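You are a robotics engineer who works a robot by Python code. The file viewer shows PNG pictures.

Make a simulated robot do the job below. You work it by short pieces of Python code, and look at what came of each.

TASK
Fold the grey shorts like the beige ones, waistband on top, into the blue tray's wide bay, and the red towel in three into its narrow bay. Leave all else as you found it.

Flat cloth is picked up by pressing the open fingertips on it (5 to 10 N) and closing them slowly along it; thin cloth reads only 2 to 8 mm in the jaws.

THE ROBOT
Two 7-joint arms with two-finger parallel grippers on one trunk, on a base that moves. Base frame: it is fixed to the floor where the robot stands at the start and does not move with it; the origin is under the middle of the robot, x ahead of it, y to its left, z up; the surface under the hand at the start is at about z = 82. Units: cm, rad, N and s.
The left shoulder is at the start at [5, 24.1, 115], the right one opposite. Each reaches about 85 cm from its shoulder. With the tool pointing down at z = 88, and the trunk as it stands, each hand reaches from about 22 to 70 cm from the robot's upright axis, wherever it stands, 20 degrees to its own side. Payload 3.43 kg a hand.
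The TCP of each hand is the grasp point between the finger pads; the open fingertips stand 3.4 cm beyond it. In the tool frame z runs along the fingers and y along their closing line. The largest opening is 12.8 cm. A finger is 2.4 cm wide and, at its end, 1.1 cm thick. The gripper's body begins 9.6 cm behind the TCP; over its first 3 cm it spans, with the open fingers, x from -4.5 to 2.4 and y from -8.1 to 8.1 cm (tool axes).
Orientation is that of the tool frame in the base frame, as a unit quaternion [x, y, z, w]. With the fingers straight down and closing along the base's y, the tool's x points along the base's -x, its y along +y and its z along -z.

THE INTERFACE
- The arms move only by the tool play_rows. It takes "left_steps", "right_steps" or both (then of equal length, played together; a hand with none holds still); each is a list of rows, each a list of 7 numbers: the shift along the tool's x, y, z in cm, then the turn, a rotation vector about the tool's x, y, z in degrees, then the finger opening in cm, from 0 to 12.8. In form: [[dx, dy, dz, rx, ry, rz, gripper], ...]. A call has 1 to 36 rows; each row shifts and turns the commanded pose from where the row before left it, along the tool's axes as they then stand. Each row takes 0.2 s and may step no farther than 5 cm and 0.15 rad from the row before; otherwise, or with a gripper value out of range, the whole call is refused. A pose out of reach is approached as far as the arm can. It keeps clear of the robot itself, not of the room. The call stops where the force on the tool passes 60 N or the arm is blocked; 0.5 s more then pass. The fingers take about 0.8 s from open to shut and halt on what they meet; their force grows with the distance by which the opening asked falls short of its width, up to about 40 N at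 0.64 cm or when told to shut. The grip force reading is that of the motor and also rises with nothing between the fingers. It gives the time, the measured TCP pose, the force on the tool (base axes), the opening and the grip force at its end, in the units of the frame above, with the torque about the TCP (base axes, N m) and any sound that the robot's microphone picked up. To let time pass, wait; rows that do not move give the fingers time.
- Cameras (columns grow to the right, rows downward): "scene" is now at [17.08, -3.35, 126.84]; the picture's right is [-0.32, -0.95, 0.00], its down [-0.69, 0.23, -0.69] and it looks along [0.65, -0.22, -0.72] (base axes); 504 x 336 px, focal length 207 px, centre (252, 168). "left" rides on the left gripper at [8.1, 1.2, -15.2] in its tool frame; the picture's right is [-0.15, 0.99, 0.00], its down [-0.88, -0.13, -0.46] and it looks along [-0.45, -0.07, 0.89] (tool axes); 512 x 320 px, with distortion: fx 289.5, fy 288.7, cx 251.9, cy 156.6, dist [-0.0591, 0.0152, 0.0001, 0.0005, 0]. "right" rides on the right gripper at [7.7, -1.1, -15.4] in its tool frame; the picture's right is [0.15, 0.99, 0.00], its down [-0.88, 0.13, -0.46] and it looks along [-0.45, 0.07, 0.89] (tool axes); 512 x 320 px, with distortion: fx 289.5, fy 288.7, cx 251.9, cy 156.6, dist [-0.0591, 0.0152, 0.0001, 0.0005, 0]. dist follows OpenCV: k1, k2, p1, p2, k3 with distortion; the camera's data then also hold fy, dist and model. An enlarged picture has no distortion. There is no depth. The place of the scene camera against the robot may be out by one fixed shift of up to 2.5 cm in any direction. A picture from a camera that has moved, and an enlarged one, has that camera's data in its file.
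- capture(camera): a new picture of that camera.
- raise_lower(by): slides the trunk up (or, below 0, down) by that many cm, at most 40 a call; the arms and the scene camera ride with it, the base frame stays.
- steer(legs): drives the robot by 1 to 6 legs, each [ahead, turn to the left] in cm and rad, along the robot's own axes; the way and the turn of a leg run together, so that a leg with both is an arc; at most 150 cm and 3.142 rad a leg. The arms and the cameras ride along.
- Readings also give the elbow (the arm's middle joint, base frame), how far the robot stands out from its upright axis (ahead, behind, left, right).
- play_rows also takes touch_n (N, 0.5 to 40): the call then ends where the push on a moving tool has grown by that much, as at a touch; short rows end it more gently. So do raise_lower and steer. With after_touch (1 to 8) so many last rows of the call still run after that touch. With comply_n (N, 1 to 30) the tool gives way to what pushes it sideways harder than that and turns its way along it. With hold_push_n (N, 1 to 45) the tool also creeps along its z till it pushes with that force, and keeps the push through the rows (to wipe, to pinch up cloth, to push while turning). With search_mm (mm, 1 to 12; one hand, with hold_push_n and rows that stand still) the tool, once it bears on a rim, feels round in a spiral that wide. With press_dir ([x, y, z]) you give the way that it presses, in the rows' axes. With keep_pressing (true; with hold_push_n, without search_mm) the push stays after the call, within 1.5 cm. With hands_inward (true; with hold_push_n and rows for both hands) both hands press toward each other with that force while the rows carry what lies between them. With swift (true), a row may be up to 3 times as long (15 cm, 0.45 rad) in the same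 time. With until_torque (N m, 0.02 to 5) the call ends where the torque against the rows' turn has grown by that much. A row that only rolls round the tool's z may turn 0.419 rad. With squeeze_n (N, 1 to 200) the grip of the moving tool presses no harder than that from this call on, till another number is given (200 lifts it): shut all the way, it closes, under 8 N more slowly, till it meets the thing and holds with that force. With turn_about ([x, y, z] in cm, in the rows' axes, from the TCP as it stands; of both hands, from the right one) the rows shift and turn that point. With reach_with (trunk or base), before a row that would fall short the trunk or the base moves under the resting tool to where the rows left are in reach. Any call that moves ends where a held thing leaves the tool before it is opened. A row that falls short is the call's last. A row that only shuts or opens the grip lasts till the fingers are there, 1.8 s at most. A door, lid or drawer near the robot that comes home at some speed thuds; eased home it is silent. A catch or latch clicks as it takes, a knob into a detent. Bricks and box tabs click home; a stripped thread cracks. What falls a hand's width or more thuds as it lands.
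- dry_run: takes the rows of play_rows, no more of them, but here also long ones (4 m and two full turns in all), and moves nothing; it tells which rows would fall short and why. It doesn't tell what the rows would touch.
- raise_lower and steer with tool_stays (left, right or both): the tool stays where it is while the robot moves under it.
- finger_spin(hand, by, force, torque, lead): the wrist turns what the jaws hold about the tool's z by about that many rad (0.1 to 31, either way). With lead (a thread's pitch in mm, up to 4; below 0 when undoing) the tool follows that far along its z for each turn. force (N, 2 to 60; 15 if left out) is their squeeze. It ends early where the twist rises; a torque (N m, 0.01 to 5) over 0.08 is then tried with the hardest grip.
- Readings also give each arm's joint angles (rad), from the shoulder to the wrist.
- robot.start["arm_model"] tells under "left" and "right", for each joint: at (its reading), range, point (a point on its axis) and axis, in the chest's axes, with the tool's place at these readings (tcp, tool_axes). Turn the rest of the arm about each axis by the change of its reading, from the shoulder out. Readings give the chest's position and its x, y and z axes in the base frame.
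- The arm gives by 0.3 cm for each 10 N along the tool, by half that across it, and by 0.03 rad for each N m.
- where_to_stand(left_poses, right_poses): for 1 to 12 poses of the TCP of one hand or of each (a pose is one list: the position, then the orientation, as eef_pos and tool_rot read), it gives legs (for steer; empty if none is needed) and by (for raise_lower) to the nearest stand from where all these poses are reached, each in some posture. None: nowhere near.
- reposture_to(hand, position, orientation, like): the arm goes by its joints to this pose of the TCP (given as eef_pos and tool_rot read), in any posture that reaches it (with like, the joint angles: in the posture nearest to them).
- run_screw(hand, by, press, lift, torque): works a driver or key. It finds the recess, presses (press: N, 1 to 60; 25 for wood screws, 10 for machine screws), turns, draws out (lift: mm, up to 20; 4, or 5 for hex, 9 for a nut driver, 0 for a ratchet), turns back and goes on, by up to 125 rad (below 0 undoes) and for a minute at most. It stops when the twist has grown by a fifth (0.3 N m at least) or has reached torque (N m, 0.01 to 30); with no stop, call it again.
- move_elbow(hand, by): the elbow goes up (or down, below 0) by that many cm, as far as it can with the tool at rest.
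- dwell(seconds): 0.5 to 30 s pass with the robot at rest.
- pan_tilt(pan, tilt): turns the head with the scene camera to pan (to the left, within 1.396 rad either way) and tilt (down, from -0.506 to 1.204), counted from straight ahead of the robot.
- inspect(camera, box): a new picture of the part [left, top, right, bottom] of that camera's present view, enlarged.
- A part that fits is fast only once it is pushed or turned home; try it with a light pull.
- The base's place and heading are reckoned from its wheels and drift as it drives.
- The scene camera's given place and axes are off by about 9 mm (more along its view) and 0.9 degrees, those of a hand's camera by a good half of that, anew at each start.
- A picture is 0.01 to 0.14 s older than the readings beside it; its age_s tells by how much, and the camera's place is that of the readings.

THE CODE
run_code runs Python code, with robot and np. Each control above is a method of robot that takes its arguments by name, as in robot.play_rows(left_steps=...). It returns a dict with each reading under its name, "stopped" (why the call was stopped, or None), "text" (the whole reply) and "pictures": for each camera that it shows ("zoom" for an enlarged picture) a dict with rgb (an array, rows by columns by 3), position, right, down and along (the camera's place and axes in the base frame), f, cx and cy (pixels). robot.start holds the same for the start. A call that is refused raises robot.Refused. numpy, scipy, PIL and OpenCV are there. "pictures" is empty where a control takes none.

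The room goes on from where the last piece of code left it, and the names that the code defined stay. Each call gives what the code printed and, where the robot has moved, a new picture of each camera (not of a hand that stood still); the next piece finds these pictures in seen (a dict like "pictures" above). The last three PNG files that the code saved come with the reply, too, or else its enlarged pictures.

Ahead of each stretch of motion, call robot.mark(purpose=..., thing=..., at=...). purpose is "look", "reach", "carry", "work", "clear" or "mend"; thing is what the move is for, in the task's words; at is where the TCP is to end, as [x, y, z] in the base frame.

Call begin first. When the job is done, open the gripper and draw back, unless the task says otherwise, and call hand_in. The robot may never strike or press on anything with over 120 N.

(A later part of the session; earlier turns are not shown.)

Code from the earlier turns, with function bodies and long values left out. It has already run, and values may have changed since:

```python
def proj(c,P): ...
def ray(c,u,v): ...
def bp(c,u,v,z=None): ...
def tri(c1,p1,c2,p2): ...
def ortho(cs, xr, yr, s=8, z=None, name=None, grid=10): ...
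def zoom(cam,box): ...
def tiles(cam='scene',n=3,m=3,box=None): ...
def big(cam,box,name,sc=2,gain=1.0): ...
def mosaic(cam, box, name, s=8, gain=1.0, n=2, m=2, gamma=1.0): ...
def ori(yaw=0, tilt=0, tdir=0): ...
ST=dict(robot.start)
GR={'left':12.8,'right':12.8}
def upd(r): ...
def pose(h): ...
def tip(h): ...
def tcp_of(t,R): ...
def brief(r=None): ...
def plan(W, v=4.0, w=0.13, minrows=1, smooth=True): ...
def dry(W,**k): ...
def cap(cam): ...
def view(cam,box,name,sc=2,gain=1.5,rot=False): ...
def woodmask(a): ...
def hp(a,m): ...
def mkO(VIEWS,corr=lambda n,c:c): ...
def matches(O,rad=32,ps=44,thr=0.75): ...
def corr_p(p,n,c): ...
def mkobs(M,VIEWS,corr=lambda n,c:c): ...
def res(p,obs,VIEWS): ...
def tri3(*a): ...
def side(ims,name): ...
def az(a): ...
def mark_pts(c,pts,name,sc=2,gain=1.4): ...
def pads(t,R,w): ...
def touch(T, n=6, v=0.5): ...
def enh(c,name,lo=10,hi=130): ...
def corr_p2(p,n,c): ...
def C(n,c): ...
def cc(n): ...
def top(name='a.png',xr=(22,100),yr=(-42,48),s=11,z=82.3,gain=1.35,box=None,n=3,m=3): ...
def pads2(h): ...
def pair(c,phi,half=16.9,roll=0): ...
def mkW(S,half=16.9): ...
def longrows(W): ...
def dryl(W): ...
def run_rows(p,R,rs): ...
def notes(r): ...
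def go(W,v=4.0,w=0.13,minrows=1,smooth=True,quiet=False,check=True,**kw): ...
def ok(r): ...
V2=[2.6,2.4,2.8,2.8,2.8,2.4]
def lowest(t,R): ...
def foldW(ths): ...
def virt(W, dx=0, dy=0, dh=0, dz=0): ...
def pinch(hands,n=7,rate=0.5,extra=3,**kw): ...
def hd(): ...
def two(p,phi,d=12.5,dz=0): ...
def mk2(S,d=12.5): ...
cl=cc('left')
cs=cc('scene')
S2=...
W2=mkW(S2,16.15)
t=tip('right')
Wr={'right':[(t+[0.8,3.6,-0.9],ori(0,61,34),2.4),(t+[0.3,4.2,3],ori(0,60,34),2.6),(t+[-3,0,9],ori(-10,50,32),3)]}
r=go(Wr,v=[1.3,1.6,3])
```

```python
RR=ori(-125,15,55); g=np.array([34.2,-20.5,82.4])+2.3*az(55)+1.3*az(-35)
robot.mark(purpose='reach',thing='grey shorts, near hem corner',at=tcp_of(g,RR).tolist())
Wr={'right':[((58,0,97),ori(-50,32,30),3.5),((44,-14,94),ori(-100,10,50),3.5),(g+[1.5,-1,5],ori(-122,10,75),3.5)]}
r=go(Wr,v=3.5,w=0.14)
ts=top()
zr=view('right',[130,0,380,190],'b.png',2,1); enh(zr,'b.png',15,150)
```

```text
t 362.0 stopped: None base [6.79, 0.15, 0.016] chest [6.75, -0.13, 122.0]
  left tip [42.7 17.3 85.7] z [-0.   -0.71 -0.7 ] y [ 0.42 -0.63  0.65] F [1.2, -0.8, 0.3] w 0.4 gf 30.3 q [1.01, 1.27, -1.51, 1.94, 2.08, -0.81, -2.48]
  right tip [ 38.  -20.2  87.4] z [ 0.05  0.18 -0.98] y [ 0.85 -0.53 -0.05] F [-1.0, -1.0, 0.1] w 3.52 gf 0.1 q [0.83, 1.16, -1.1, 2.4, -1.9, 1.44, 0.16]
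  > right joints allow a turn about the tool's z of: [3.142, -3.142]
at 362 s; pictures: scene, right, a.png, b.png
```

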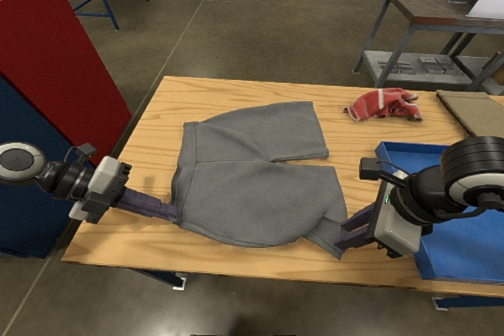

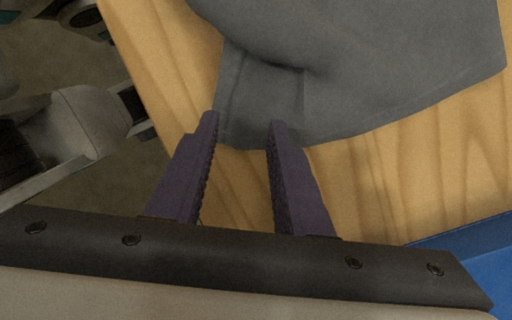

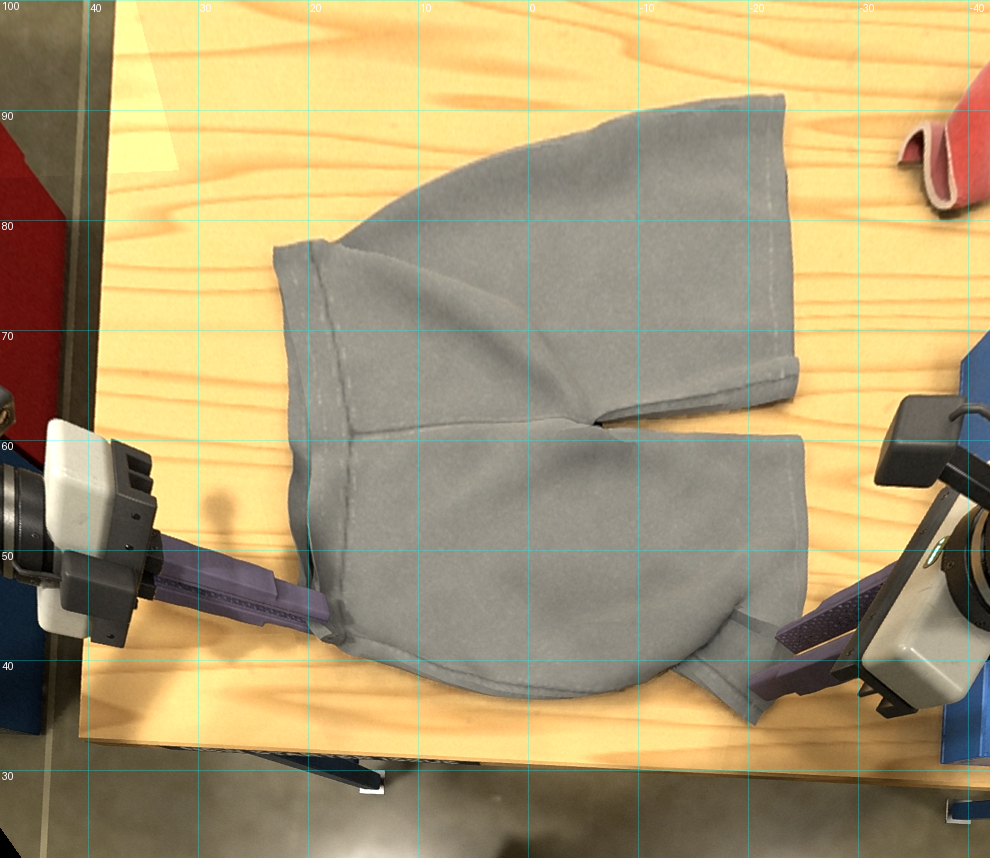

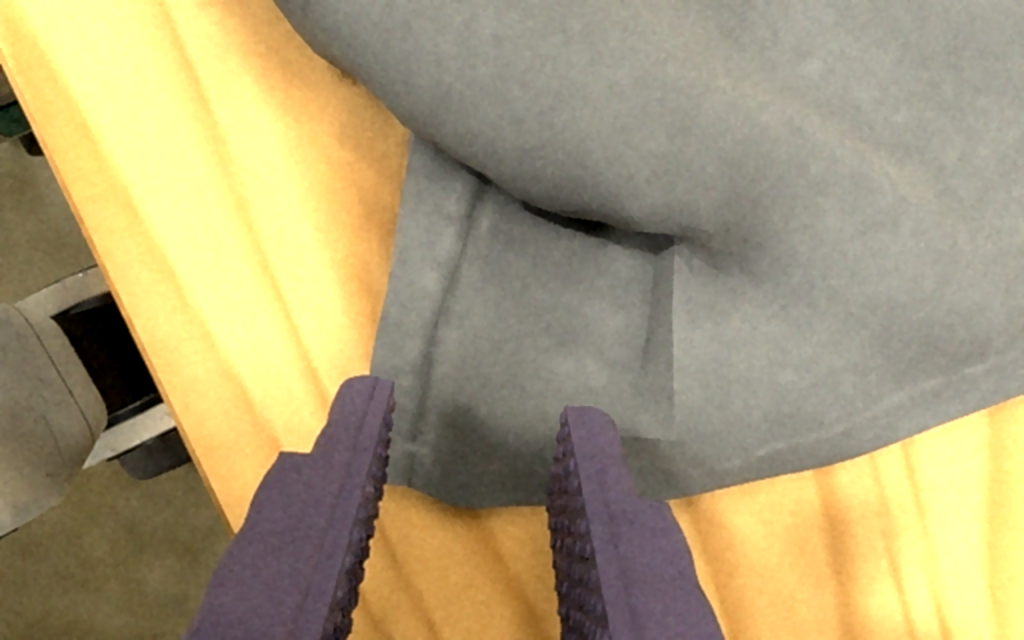

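```python
cr=C('right',zr); a=bp(cr,410,135,82.3); b=bp(cr,371,372,82.3); hm=bp(cr,400,485,82.3); print(a.round(1),b.round(1),hm.round(1))
u=(a-b)/np.linalg.norm(a-b); an=np.degrees(np.arctan2(u[1],u[0])); n_=az(an-90)
corner=b+u*((hm-b)@u); print(an,corner.round(1))
RR=ori(an-180,15,an); g=corner+2.3*u+1.35*n_; g[2]=82.4
r=go({'right':[(g+[0,0,1.8]-0.4*u,RR,3.6)]},v=2,w=0.1,quiet=True)
if ok(r):
    r=touch({'right':g+[0,0,-0.9]+0.2*u},6,0.6)
    zr=view('right',[170,50,340,170],'a.png',2,1); enh(zr,'a.png',20,150)
```

```text
[ 39.1 -13.2  82.3] [ 35.6 -18.1  82.3] [ 35.  -21.2  82.3]
54.593367317572664 [ 34.  -20.4  82.3]
t 364.5 stopped: stopped in row 5 (right hand): the force on the tool changed by as much as was asked; the commanded pose now lies on the row's line, as far along as the tool got base [6.79, 0.15, 0.016] chest [6.73, -0.14, 121.99]
  left tip [42.7 17.3 85.8] z [-0.   -0.71 -0.7 ] y [ 0.42 -0.63  0.65] F [0.3, -1.4, 0.4] w 0.4 gf 30.0 q [1.01, 1.27, -1.51, 1.94, 2.08, -0.81, -2.48]
  right tip [ 36.4 -19.4  82.5] z [ 0.15  0.21 -0.97] y [ 0.82 -0.57  0.01] F [-0.9, -1.4, 3.0] w 3.52 gf 0.1 q [0.64, 1.21, -1.19, 2.46, -2.23, 1.24, 0.28]
  > right joints allow a turn about the tool's z of: [3.491, -3.316]
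  > stopped in row 5 (right hand): the force on the tool changed by as much as was asked; the commanded pose now lies on the row's line, as far along as the tool got
at 364 s; pictures: scene, right, a.png
```

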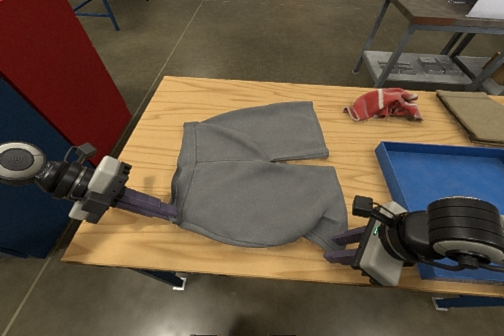

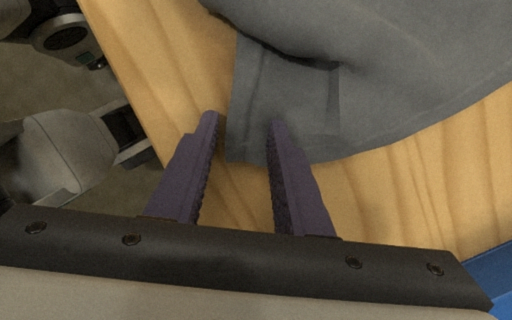

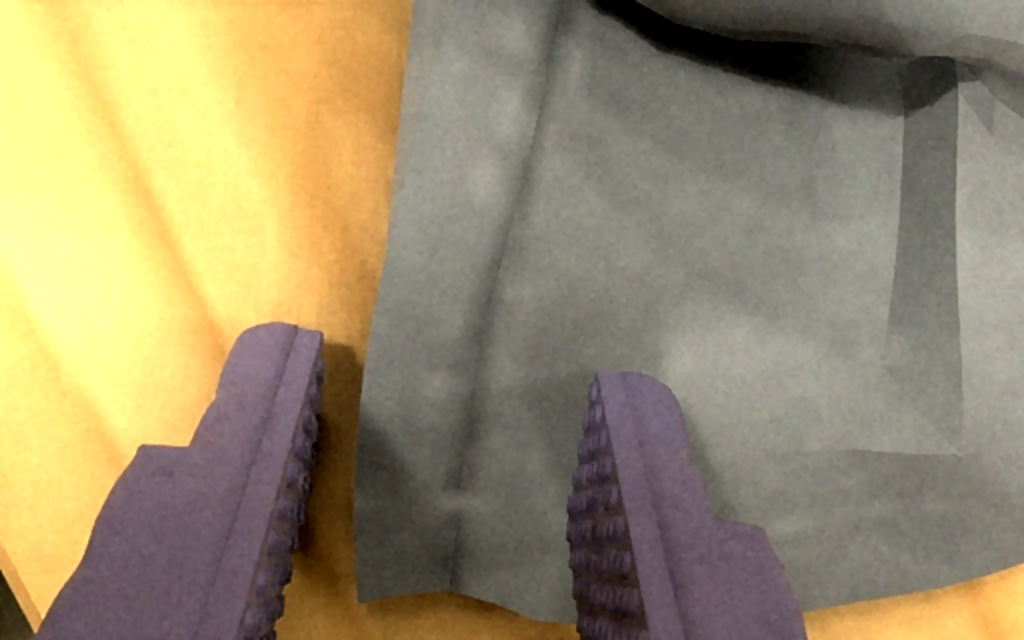

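```python
def shut(hands,n=4):
    if isinstance(hands,str): hands=[hands]
    r=upd(robot.play_rows(**{h+'_steps':[[0,0,0,0,0,0,0]]*n for h in hands})); 
    for h in hands: GR[h]=0.0
    return r
def pinch_all(hands,n=7,rate=0.5):
    if isinstance(hands,str): hands=[hands]
    for k in range(4):
        r=pinch(hands,n,rate)
        if not r['stopped']: return r
        for h in hands: GR[h]=float(ST[h+'_width'])
        if max(GR[h] for h in hands)<0.9: r=shut(hands); brief(r); return r
    return r
r=pinch_all('right',7,0.5)
if ST['right_width']>0.15:
    robot.mark(purpose='mend',thing='grey shorts: fold leg on leg',at=[58,-23,104])
    W={'left':[((42.7,17.5,86),ori(-153,45,-90)),((44.5,18,89),ori(-135,47,-86)),((51,18.3,93),ori(-105,49,-80)),((58,18.6,94),ori(-75,50,-74))],
       'right':[((36,-23.2,85),ori(-100,17,125)),((38.5,-24,92),ori(-90,20,135)),((48,-23.6,99),ori(-90,10,130)),((60,-23,101.5),ori(-90,10,0))]}
    r=go(W,v=[1.5,2,2.3,2.3],w=0.12)
    zs=view('scene',[110,60,400,270],'a.png',2.4,1); enh(zs,'a.png',20,170)
    zr=view('right',[100,0,512,220],'b.png',2,1); enh(zr,'b.png',20,150)
    zl=view('left',[50,0,450,220],'c.png',2,1); enh(zl,'c.png',20,170)
```

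```text
t 373.1 stopped: None base [6.79, 0.15, 0.016] chest [6.7, -0.12, 122.0]
  left tip [42.7 17.3 85.8] z [-0.   -0.71 -0.7 ] y [ 0.42 -0.63  0.65] F [0.2, -1.3, 0.4] w 0.4 gf 30.2 q [1.01, 1.27, -1.51, 1.94, 2.08, -0.81, -2.48]
  right tip [ 36.3 -19.4  82.5] z [ 0.15  0.2  -0.97] y [ 0.82 -0.58  0.01] F [-2.2, -0.4, 8.0] w 0.24 gf 40.3 q [0.63, 1.21, -1.19, 2.46, -2.24, 1.24, 0.28]
  > right joints allow a turn about the tool's z of: [3.491, -3.316]
t 377.3 stopped: None base [6.79, 0.15, 0.016] chest [6.74, -0.15, 121.94]
  left tip [58.1 18.6 94. ] z [ 0.21 -0.74 -0.64] y [0.96 0.26 0.01] F [0.1, -0.8, 1.9] w 0.4 gf 30.3 q [1.27, 1.12, -1.5, 1.63, 2.22, -0.85, -1.18]
  right tip [ 60.1 -23.1 101.1] z [ 0.17  0.   -0.99] y [0.99 0.   0.17] F [-1.0, -0.1, -1.1] w 0.24 gf 39.9 q [1.4, 0.76, -1.15, 1.67, -1.8, 1.77, -0.73]
  > left joints allow a turn about the tool's z of: [1.92, -4.538]
  > right joints allow a turn about the tool's z of: [3.665, -2.269]
at 378 s; pictures: scene, right, left, a.png, b.png, c.png
```

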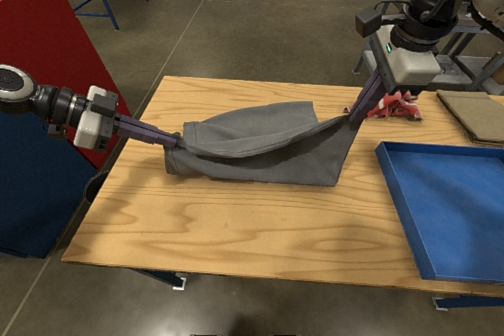

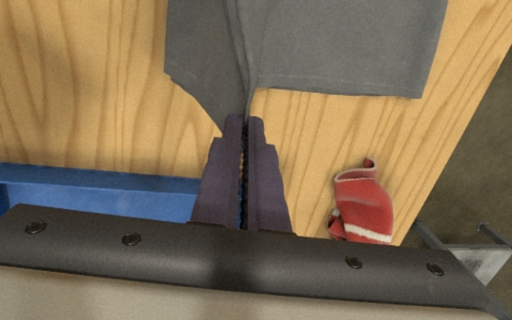

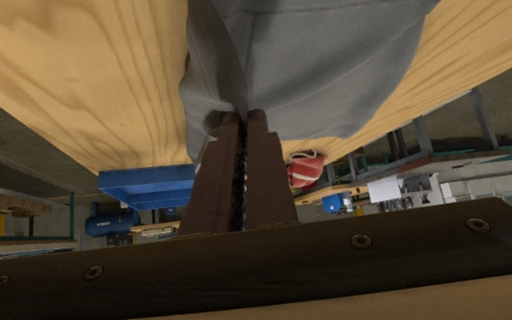

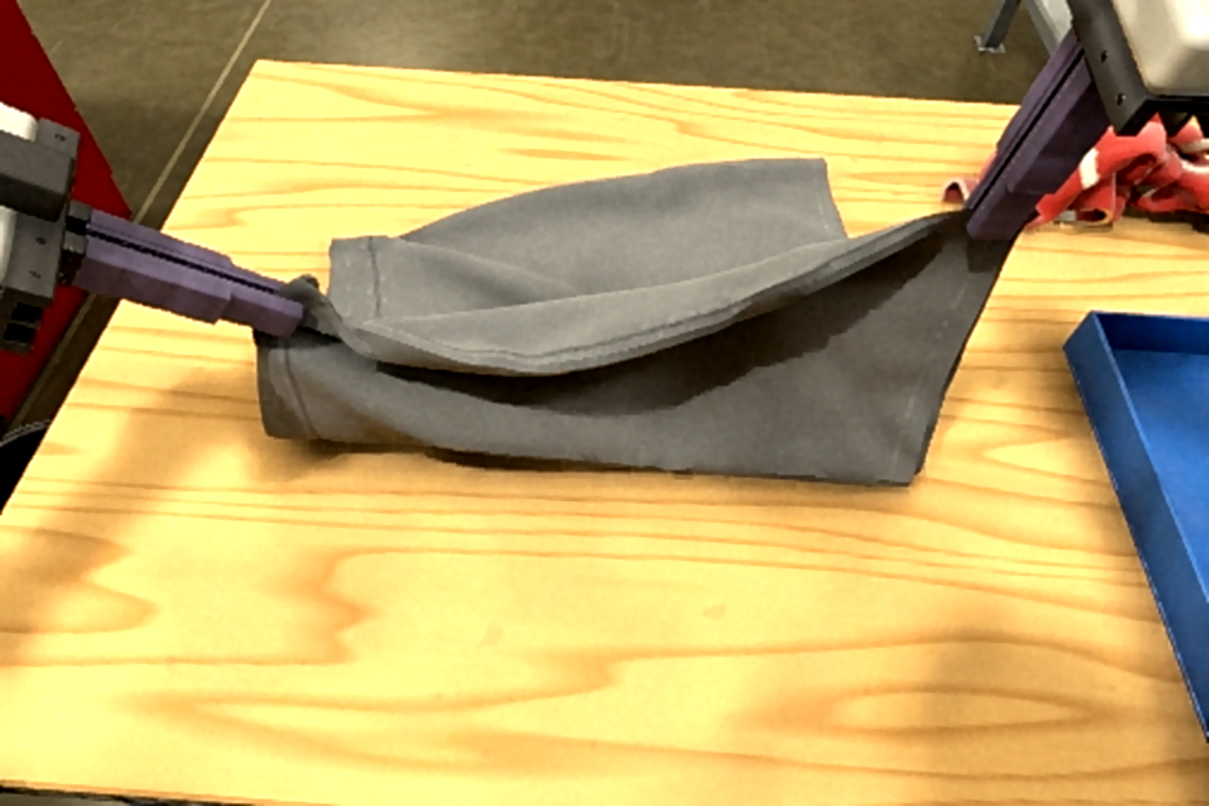

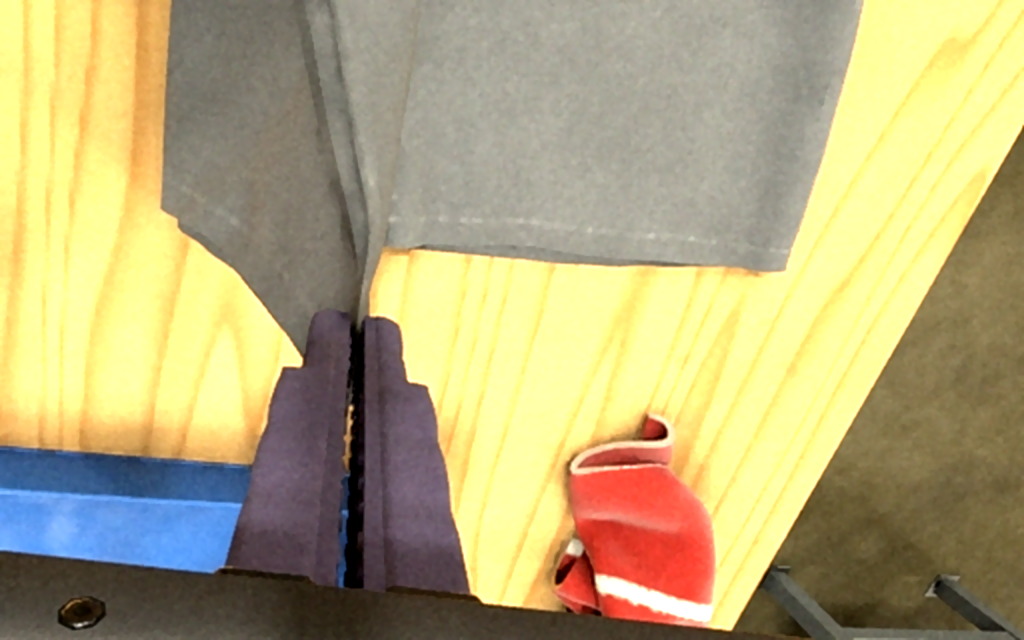

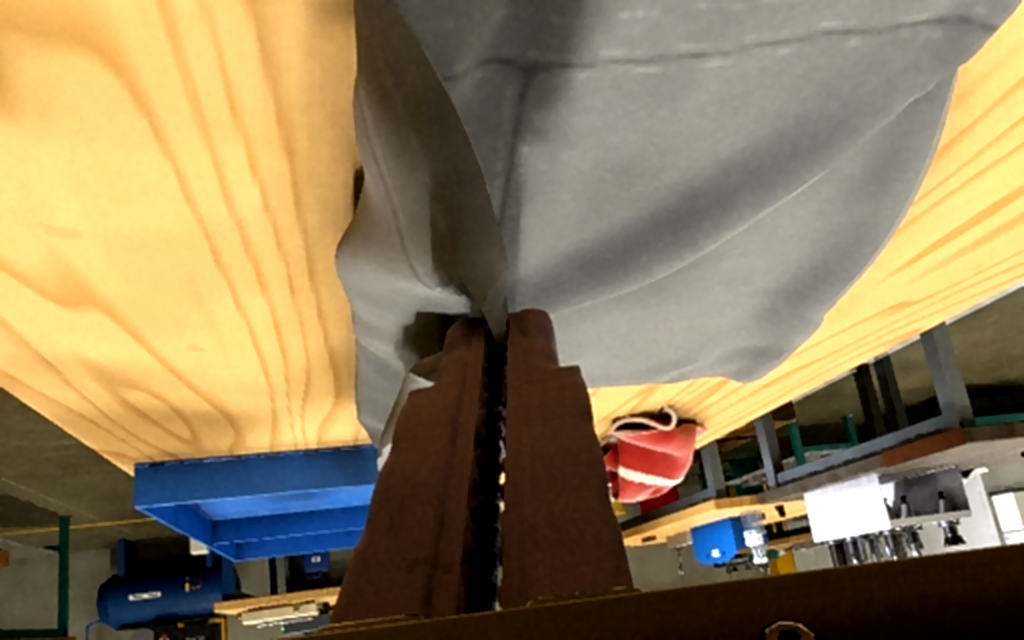

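```python
r=upd(robot.raise_lower(by=-7.5,tool_stays='both')); brief(r)
if not r['stopped']:
    robot.mark(purpose='mend',thing='grey shorts: fold leg on leg',at=[86,-21,86.5])
    WF={'left':[((65,18.9,89.5),ori(-45,50,-68)),((71,19.2,85.8),ori(-18,49,-63)),((74.8,19.4,84.6),ori(-5,48,-60))],
        'right':[((72,-22.2,93),ori(-90,28,0)),((82,-21.4,85.6),ori(-90,42,0)),((88.3,-21,84.2),ori(-90,50,0))]}
    r=go(WF,v=2.2,w=0.12)
    if ok(r):
        ts=top(xr=(50,100),yr=(-35,35),s=14,z=83)
        zr=view('right',[0,0,400,220],'b.png',2,1); enh(zr,'b.png',20,150)
        zl=view('left',[50,0,450,240],'c.png',2,1); enh(zl,'c.png',20,170)
```

```text
t 380.1 stopped: None base [6.79, 0.15, 0.016] chest [6.74, -0.14, 114.53]
  left tip [58.  18.6 94. ] z [ 0.21 -0.74 -0.64] y [0.96 0.27 0.01] F [0.9, -1.9, 1.5] w 0.4 gf 31.0 q [1.42, 1.15, -1.48, 1.69, 2.22, -0.96, -1.03]
  right tip [ 60.1 -23.1 101.2] z [ 0.17  0.   -0.99] y [0.99 0.   0.17] F [-1.2, 0.0, -0.9] w 0.24 gf 40.1 q [1.54, 0.72, -1.1, 1.6, -1.72, 1.91, -0.74]
t 384.0 stopped: None base [6.79, 0.15, 0.016] chest [6.71, -0.15, 114.48]
  left tip [74.7 19.4 84.6] z [ 0.37 -0.64 -0.67] y [ 0.22  0.76 -0.61] F [-1.3, -0.1, 2.6] w 0.4 gf 29.8 q [1.38, 0.68, -1.63, 0.94, 2.34, -0.86, -0.22]
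  right tip [ 88.2 -21.   84.2] z [ 0.77 -0.   -0.64] y [ 0.64 -0.    0.77] F [0.5, 1.1, 1.5] w 0.24 gf 40.0 q [1.25, 0.37, -1.35, 0.86, -2.43, 0.73, -0.79]
  > left joints allow a turn about the tool's z of: [2.793, -3.316]
  > right joints allow a turn about the tool's z of: [4.189, -2.618]
at 384 s; pictures: scene, right, left, a.png, b.png, c.png
```

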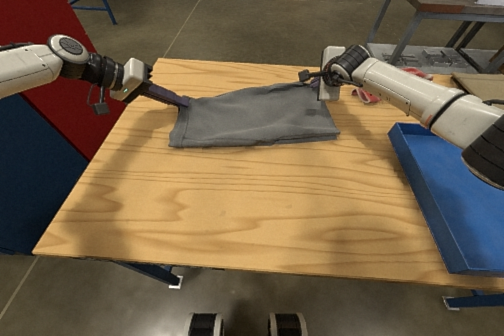

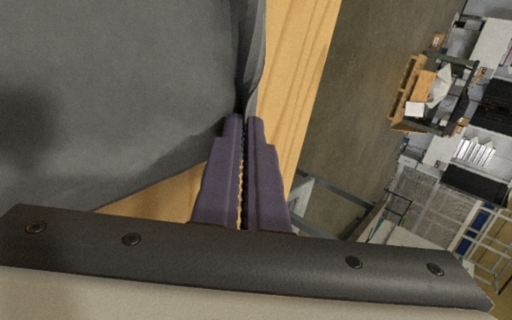

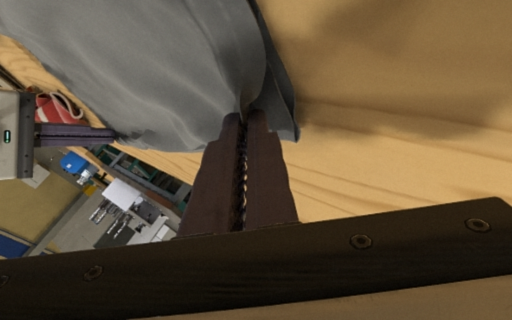

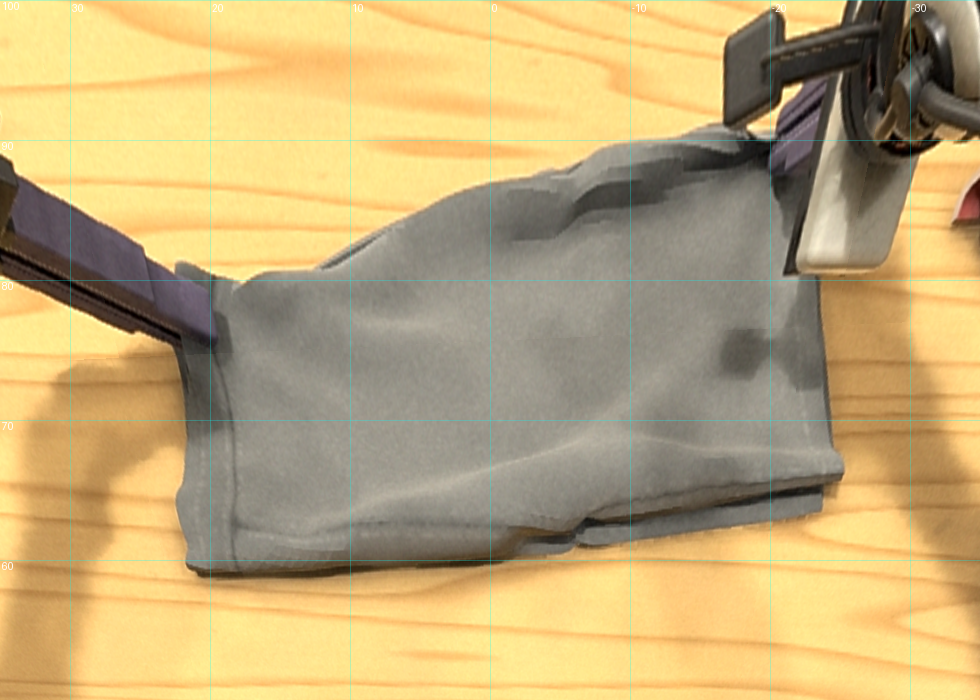

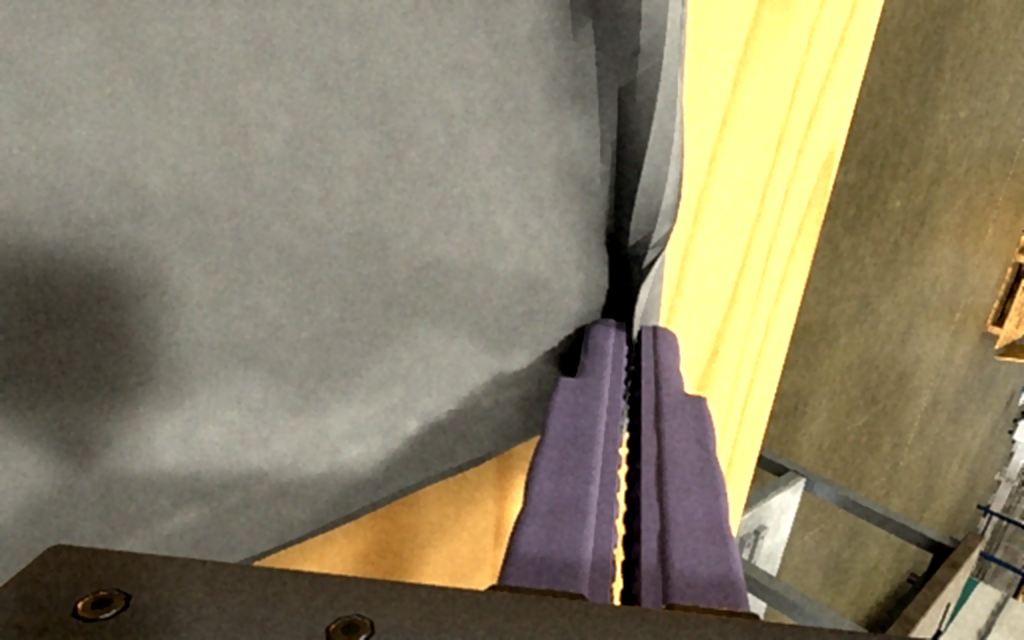

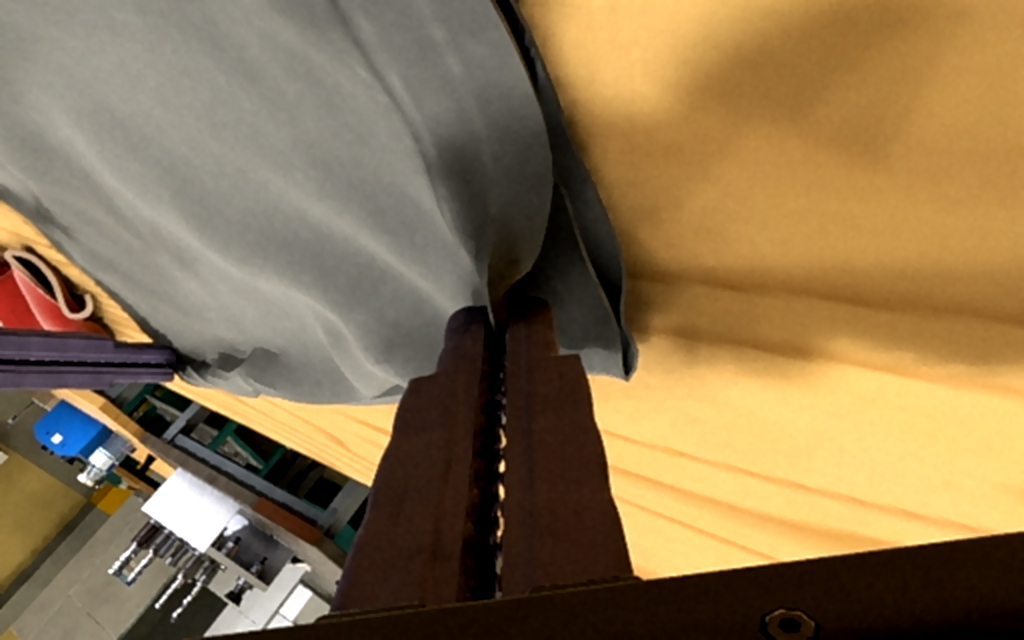

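```python
robot.mark(purpose='clear',thing='grey shorts',at=[82,-18,94])
tl,tr=tip('left'),tip('right'); zL=pose('left')[1].apply([0,0,1])
r=go({'left':[(tl+[0,0.2,0.4],None,1.8)],'right':[(tr+[0.3,0,0.5],None,2.0)]},minrows=4,quiet=True)
W={'left':[(tl+[0,2.2,0.2],None,2.0),(tl+[-1,5,3],None,2.5),((73,20,95),ori(-3,40,-45),5)],
   'right':[(tr+[3.6,0,0.4],ori(-90,54,0),2.0),(tr+[4.2,0,3],ori(-90,55,0),2.5),((82,-20,95),ori(-75,48,0),5)]}
r=go(W,v=[1.2,1.8,3.5])
if ok(r):
    ts=top(xr=(50,100),yr=(-35,35),s=14,z=83)
    enh(view('scene',[155,80,255,160],'b.png',2,1),'b.png',30,170)
    enh(view('scene',[245,75,350,160],'c.png',2,1),'c.png',30,170)
```

```text
t 387.7 stopped: None base [6.79, 0.15, 0.016] chest [6.76, -0.12, 114.5]
  left tip [73.  20.  94.9] z [ 0.45 -0.46 -0.77] y [ 0.17  0.89 -0.43] F [-1.5, -0.2, 1.9] w 5.0 gf 0.1 q [1.77, 0.8, -1.85, 1.36, 1.98, -0.8, 0.34]
  right tip [ 81.9 -20.   95. ] z [ 0.75  0.   -0.66] y [0.64 0.26 0.72] F [1.6, -0.1, 1.4] w 5.0 gf 0.0 q [1.42, 0.59, -1.38, 1.37, -2.35, 1.06, -0.91]
  > left joints allow a turn about the tool's z of: [3.316, -2.967]
  > right joints allow a turn about the tool's z of: [4.363, -2.269]
at 388 s; pictures: scene, right, left, a.png, b.png, c.png
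```

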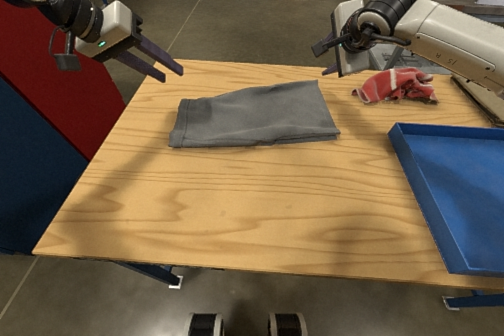

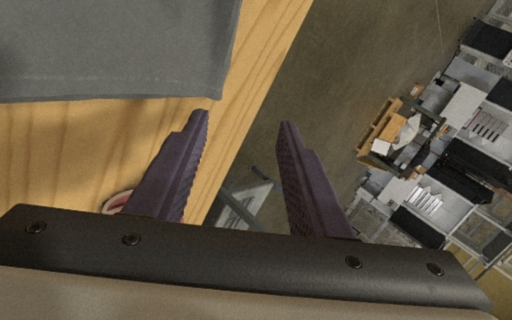

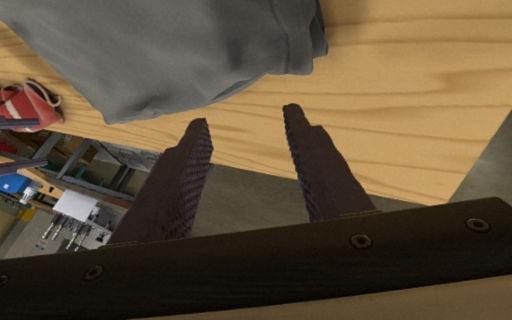

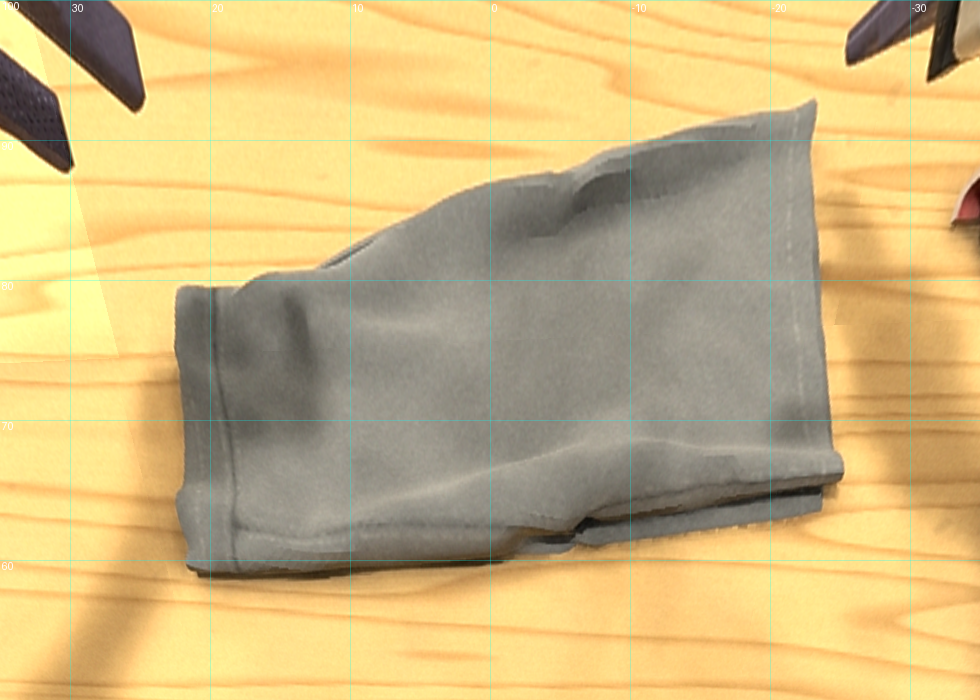

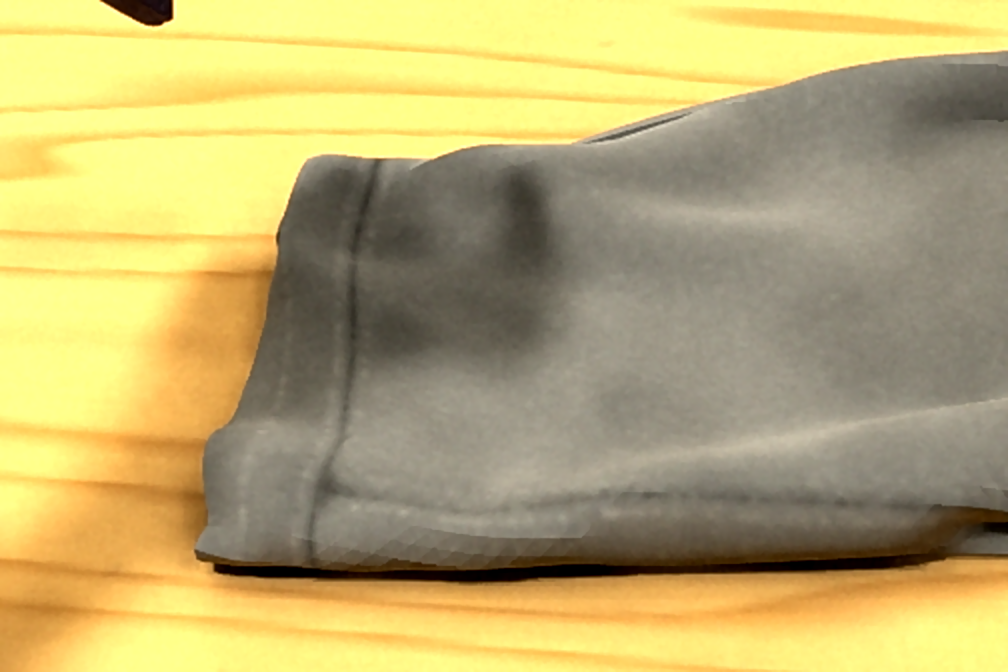

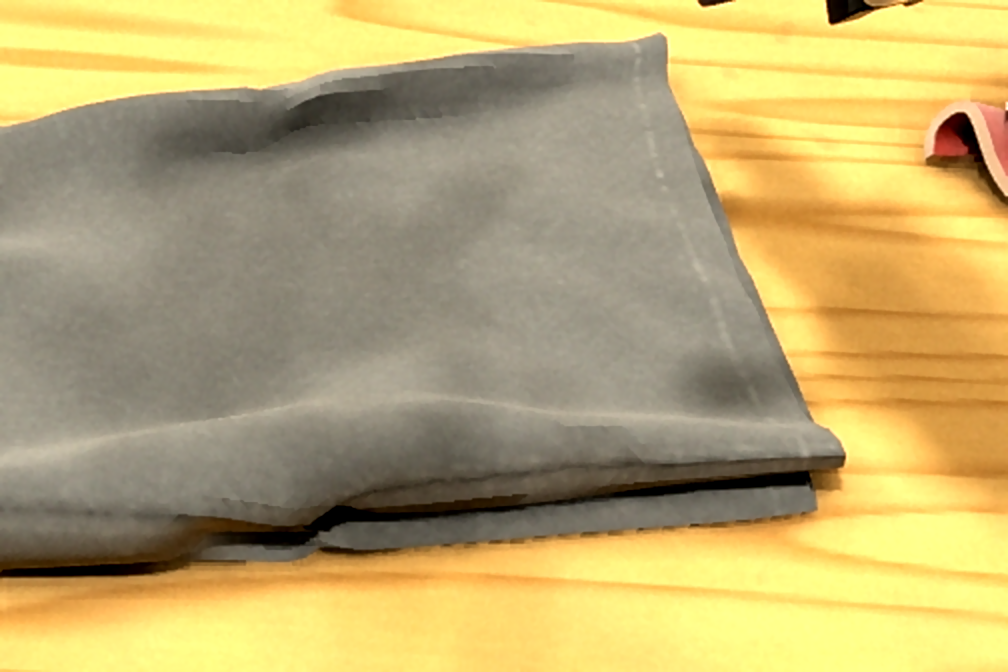

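```python
RLp=ori(2,45,2); gF=np.array([81.8,-1.2,83.3])
W={'right':[((68,-18,96),ori(-40,42,10),8),((58,-15,94),ori(0,38,25),8)],
   'left':[((76,10,94),ori(0,43,-22),8),(gF+[-1,0,4.5],RLp,8)]}
robot.mark(purpose='reach',thing='grey shorts, middle',at=tcp_of(gF,RLp).tolist())
r=go(W,v=3.2,w=0.13)
if ok(r):
    cl=cc('left'); mark_pts(cl,pads(gF+[-0.85,0,-0.7],ori(2),8),'a.png',gain=1.6)
    ortho(cl,(60,100),(-25,25),s=18,z=82.8,name='b.png',grid=5)
```

```text
t 390.3 stopped: None base [6.79, 0.16, 0.016] chest [6.74, -0.1, 114.59]
  left tip [80.8 -1.2 87.9] z [ 0.71  0.02 -0.7 ] y [-0.04  1.   -0.01] F [-3.4, 0.5, 2.0] w 8.0 gf 0.1 q [1.68, -0.14, -2.15, 0.86, 1.23, -0.85, 1.36]
  right tip [ 58.1 -14.9  94.2] z [ 0.56  0.26 -0.79] y [-0.09  0.96  0.26] F [0.0, -0.6, 1.4] w 8.0 gf 0.0 q [1.52, 1.02, -1.48, 2.21, -2.05, 1.15, -1.85]
  > left joints allow a turn about the tool's z of: [4.363, -1.745]
  > right joints allow a turn about the tool's z of: [5.585, -1.222]
at 390 s; pictures: scene, right, left, a.png, b.png
```

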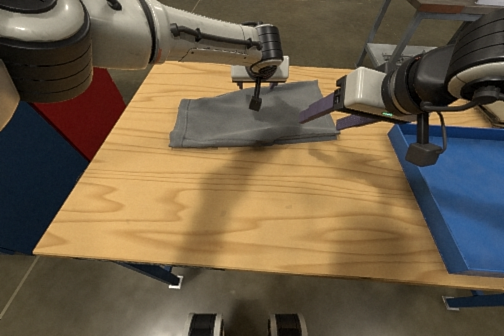

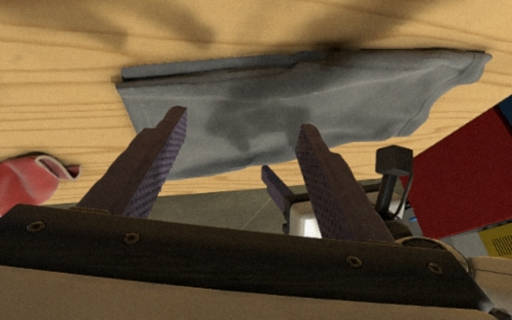

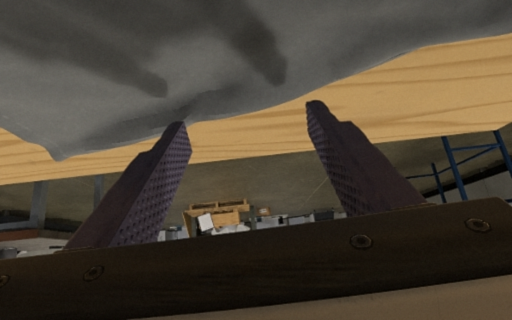

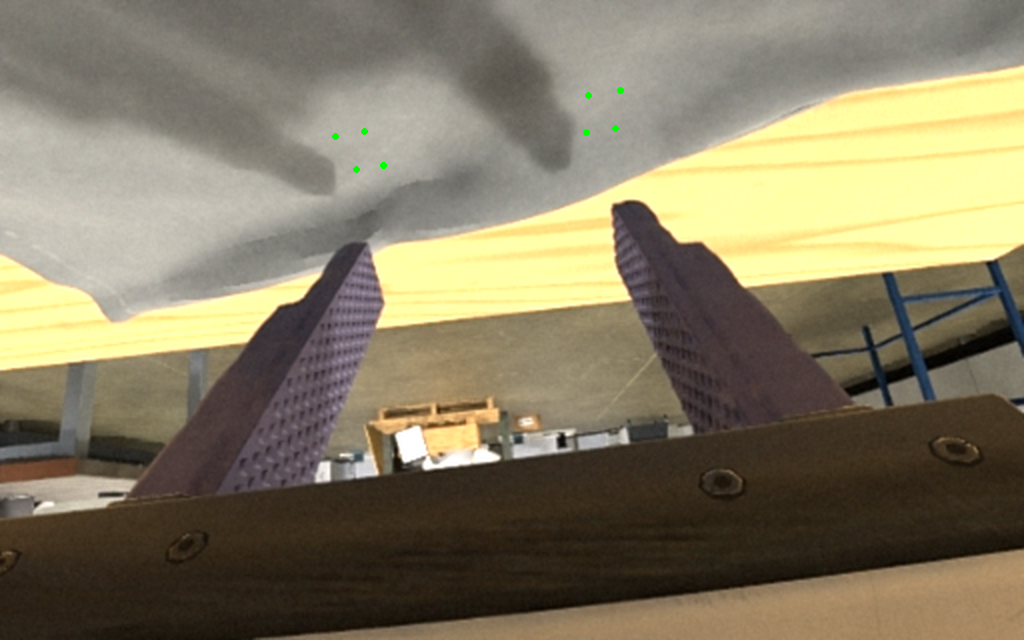

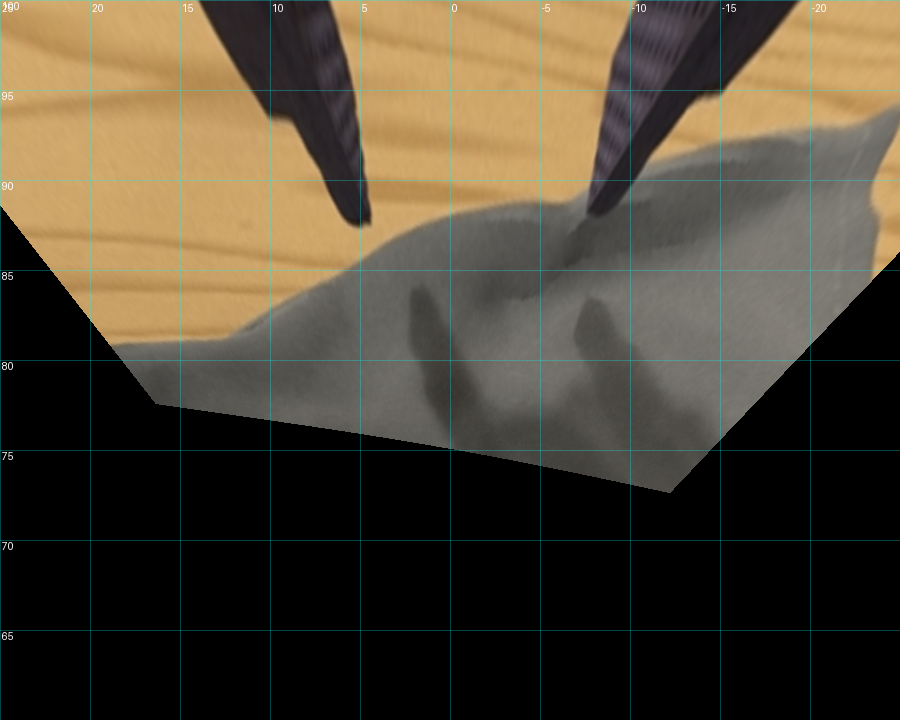

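```python
r=go({'left':[((82.6,-1.2,85.0),RLp,8)]},v=2,quiet=True)
if ok(r):
    r=touch({'left':(82.8,-1.2,82.5)},6,0.5)
    r=pinch_all('left',9,0.5)
    zl=view('left',[130,20,370,190],'a.png',2,1); enh(zl,'a.png',10,130)
    zr=view('right',[200,40,512,240],'b.png',2,1); enh(zr,'b.png',10,130)
```

```text
t 392.9 stopped: stopped in row 5 (left hand): the force on the tool changed by as much as was asked; the commanded pose now lies on the row's line, as far along as the tool got base [6.79, 0.15, 0.016] chest [6.71, -0.14, 114.58]
  left tip [82.8 -1.3 83.3] z [ 0.71  0.02 -0.7 ] y [-0.03  1.    0.  ] F [-3.3, 2.2, 5.5] w 8.0 gf 0.1 q [1.5, -0.23, -2.13, 0.57, 1.22, -0.77, 1.22]
  right tip [ 58.  -15.   94.2] z [ 0.56  0.26 -0.79] y [-0.08  0.96  0.26] F [0.3, -0.4, 1.0] w 8.0 gf 0.0 q [1.52, 1.02, -1.48, 2.21, -2.04, 1.15, -1.85]
  > left joints allow a turn about the tool's z of: [4.189, -1.92]
  > stopped in row 5 (left hand): the force on the tool changed by as much as was asked; the commanded pose now lies on the row's line, as far along as the tool got
t 397.9 stopped: None base [6.79, 0.15, 0.016] chest [6.66, -0.14, 114.59]
  left tip [82.8 -1.3 83.3] z [ 0.71  0.02 -0.71] y [-0.03  1.   -0.  ] F [-3.6, -0.4, 9.1] w 1.04 gf 37.0 q [1.5, -0.22, -2.11, 0.57, 1.22, -0.77, 1.2]
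  right tip [ 58.  -15.   94.2] z [ 0.56  0.26 -0.79] y [-0.08  0.96  0.26] F [0.1, -0.7, 1.0] w 8.0 gf 0.0 q [1.52, 1.02, -1.48, 2.21, -2.04, 1.15, -1.85]
  > left joints allow a turn about the tool's z of: [4.189, -1.92]
at 398 s; pictures: scene, left, a.png, b.png
```

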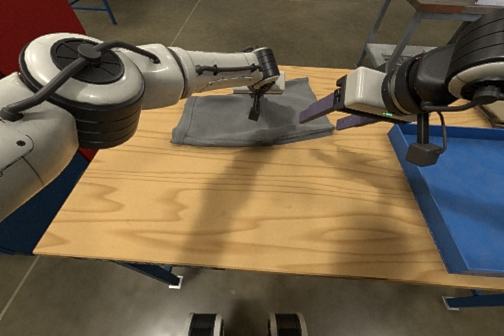

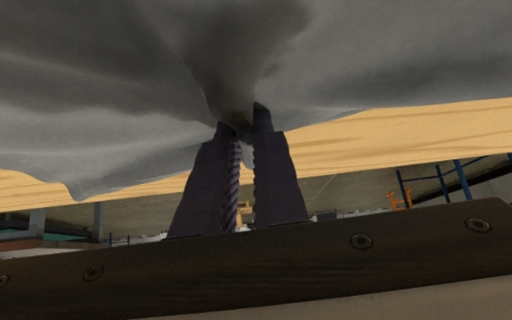

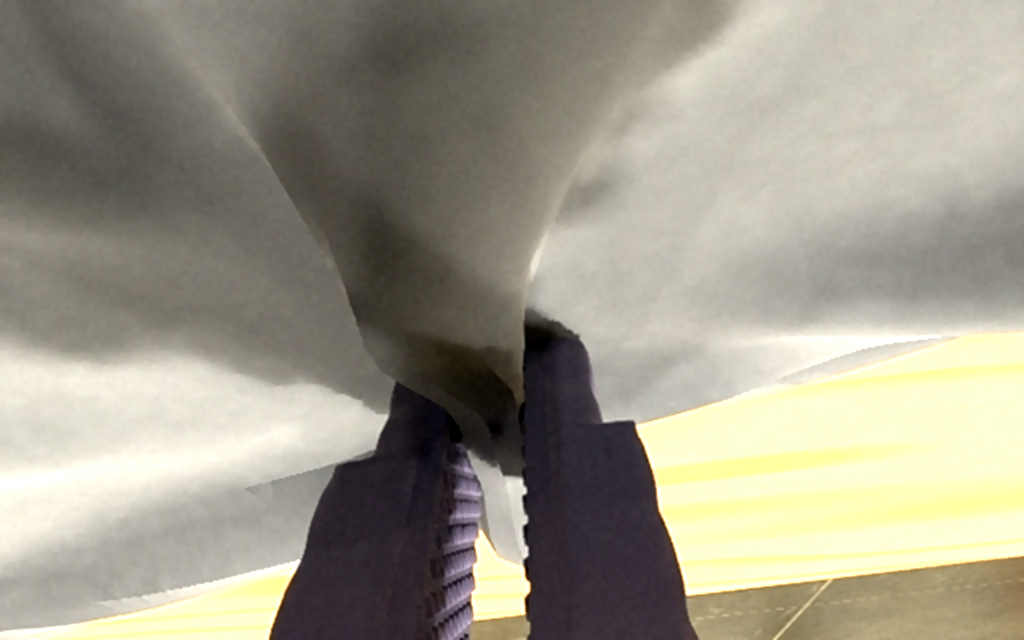

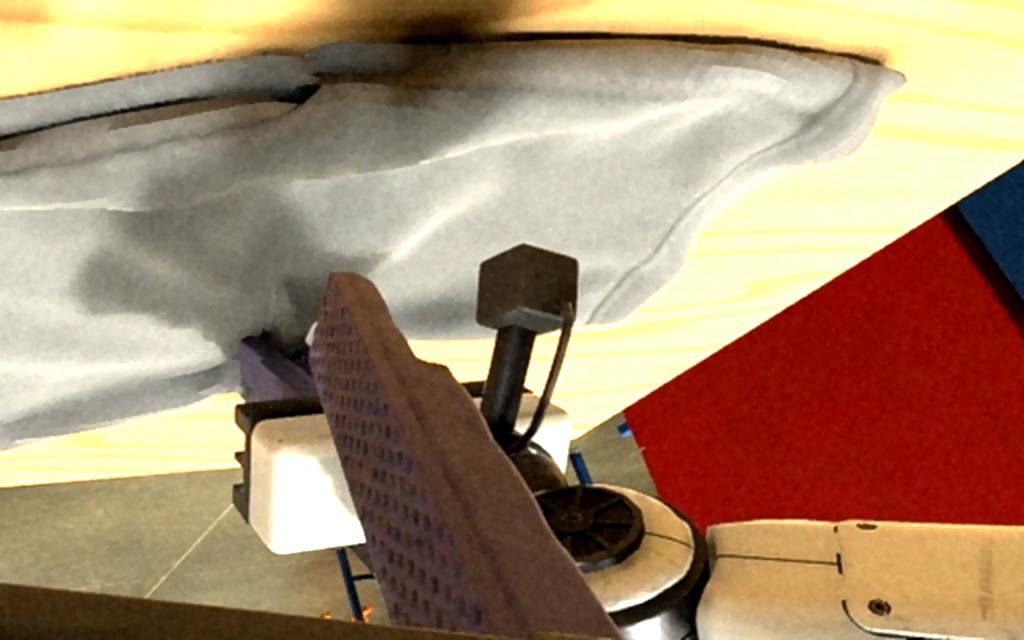

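```python
RRp=ori(2,35,2); gN=np.array([66,-1.6,83.3])
robot.mark(purpose='reach',thing='grey shorts, middle',at=tcp_of(gN,RRp).tolist())
W={'left':[((82.8,-1.3,84.0),ori(2,48,-22)),((82.8,-1.3,84.3),ori(2,52,-42))],
   'right':[((59,-11,92),ori(0,38,18),8),((62.5,-2.0,88.5),RRp,8)]}
print(lowest(*W['left'][-1][:2]))
r=go(W,v=2.5,w=0.1)
if ok(r):
    cr=cc('right'); mark_pts(cr,pads(gN+[-0.7,0,-0.7],ori(2),8),'a.png',gain=1.6)
    ortho(cr,(50,90),(-25,25),s=18,z=82.6,name='b.png',grid=5)
```

```text
86.50923922900219
t 399.9 stopped: None base [6.79, 0.15, 0.016] chest [6.71, -0.17, 114.59]
  left tip [82.7 -1.2 84. ] z [ 0.58 -0.52 -0.62] y [ 0.16  0.83 -0.54] F [-2.5, -0.1, 2.8] w 0.88 gf 32.3 q [1.36, 0.16, -1.66, 0.74, 1.76, -0.46, 0.45]
  right tip [62.5 -2.  88.4] z [ 0.57  0.02 -0.82] y [-0.04  1.    0.  ] F [-0.3, 0.1, 1.5] w 8.0 gf 0.0 q [1.5, 0.34, -1.62, 1.78, -2.26, 1.44, -1.66]
  > left joints allow a turn about the tool's z of: [3.491, -2.967]
  > right joints allow a turn about the tool's z of: [5.236, -1.571]
at 400 s; pictures: scene, right, left, a.png, b.png
```

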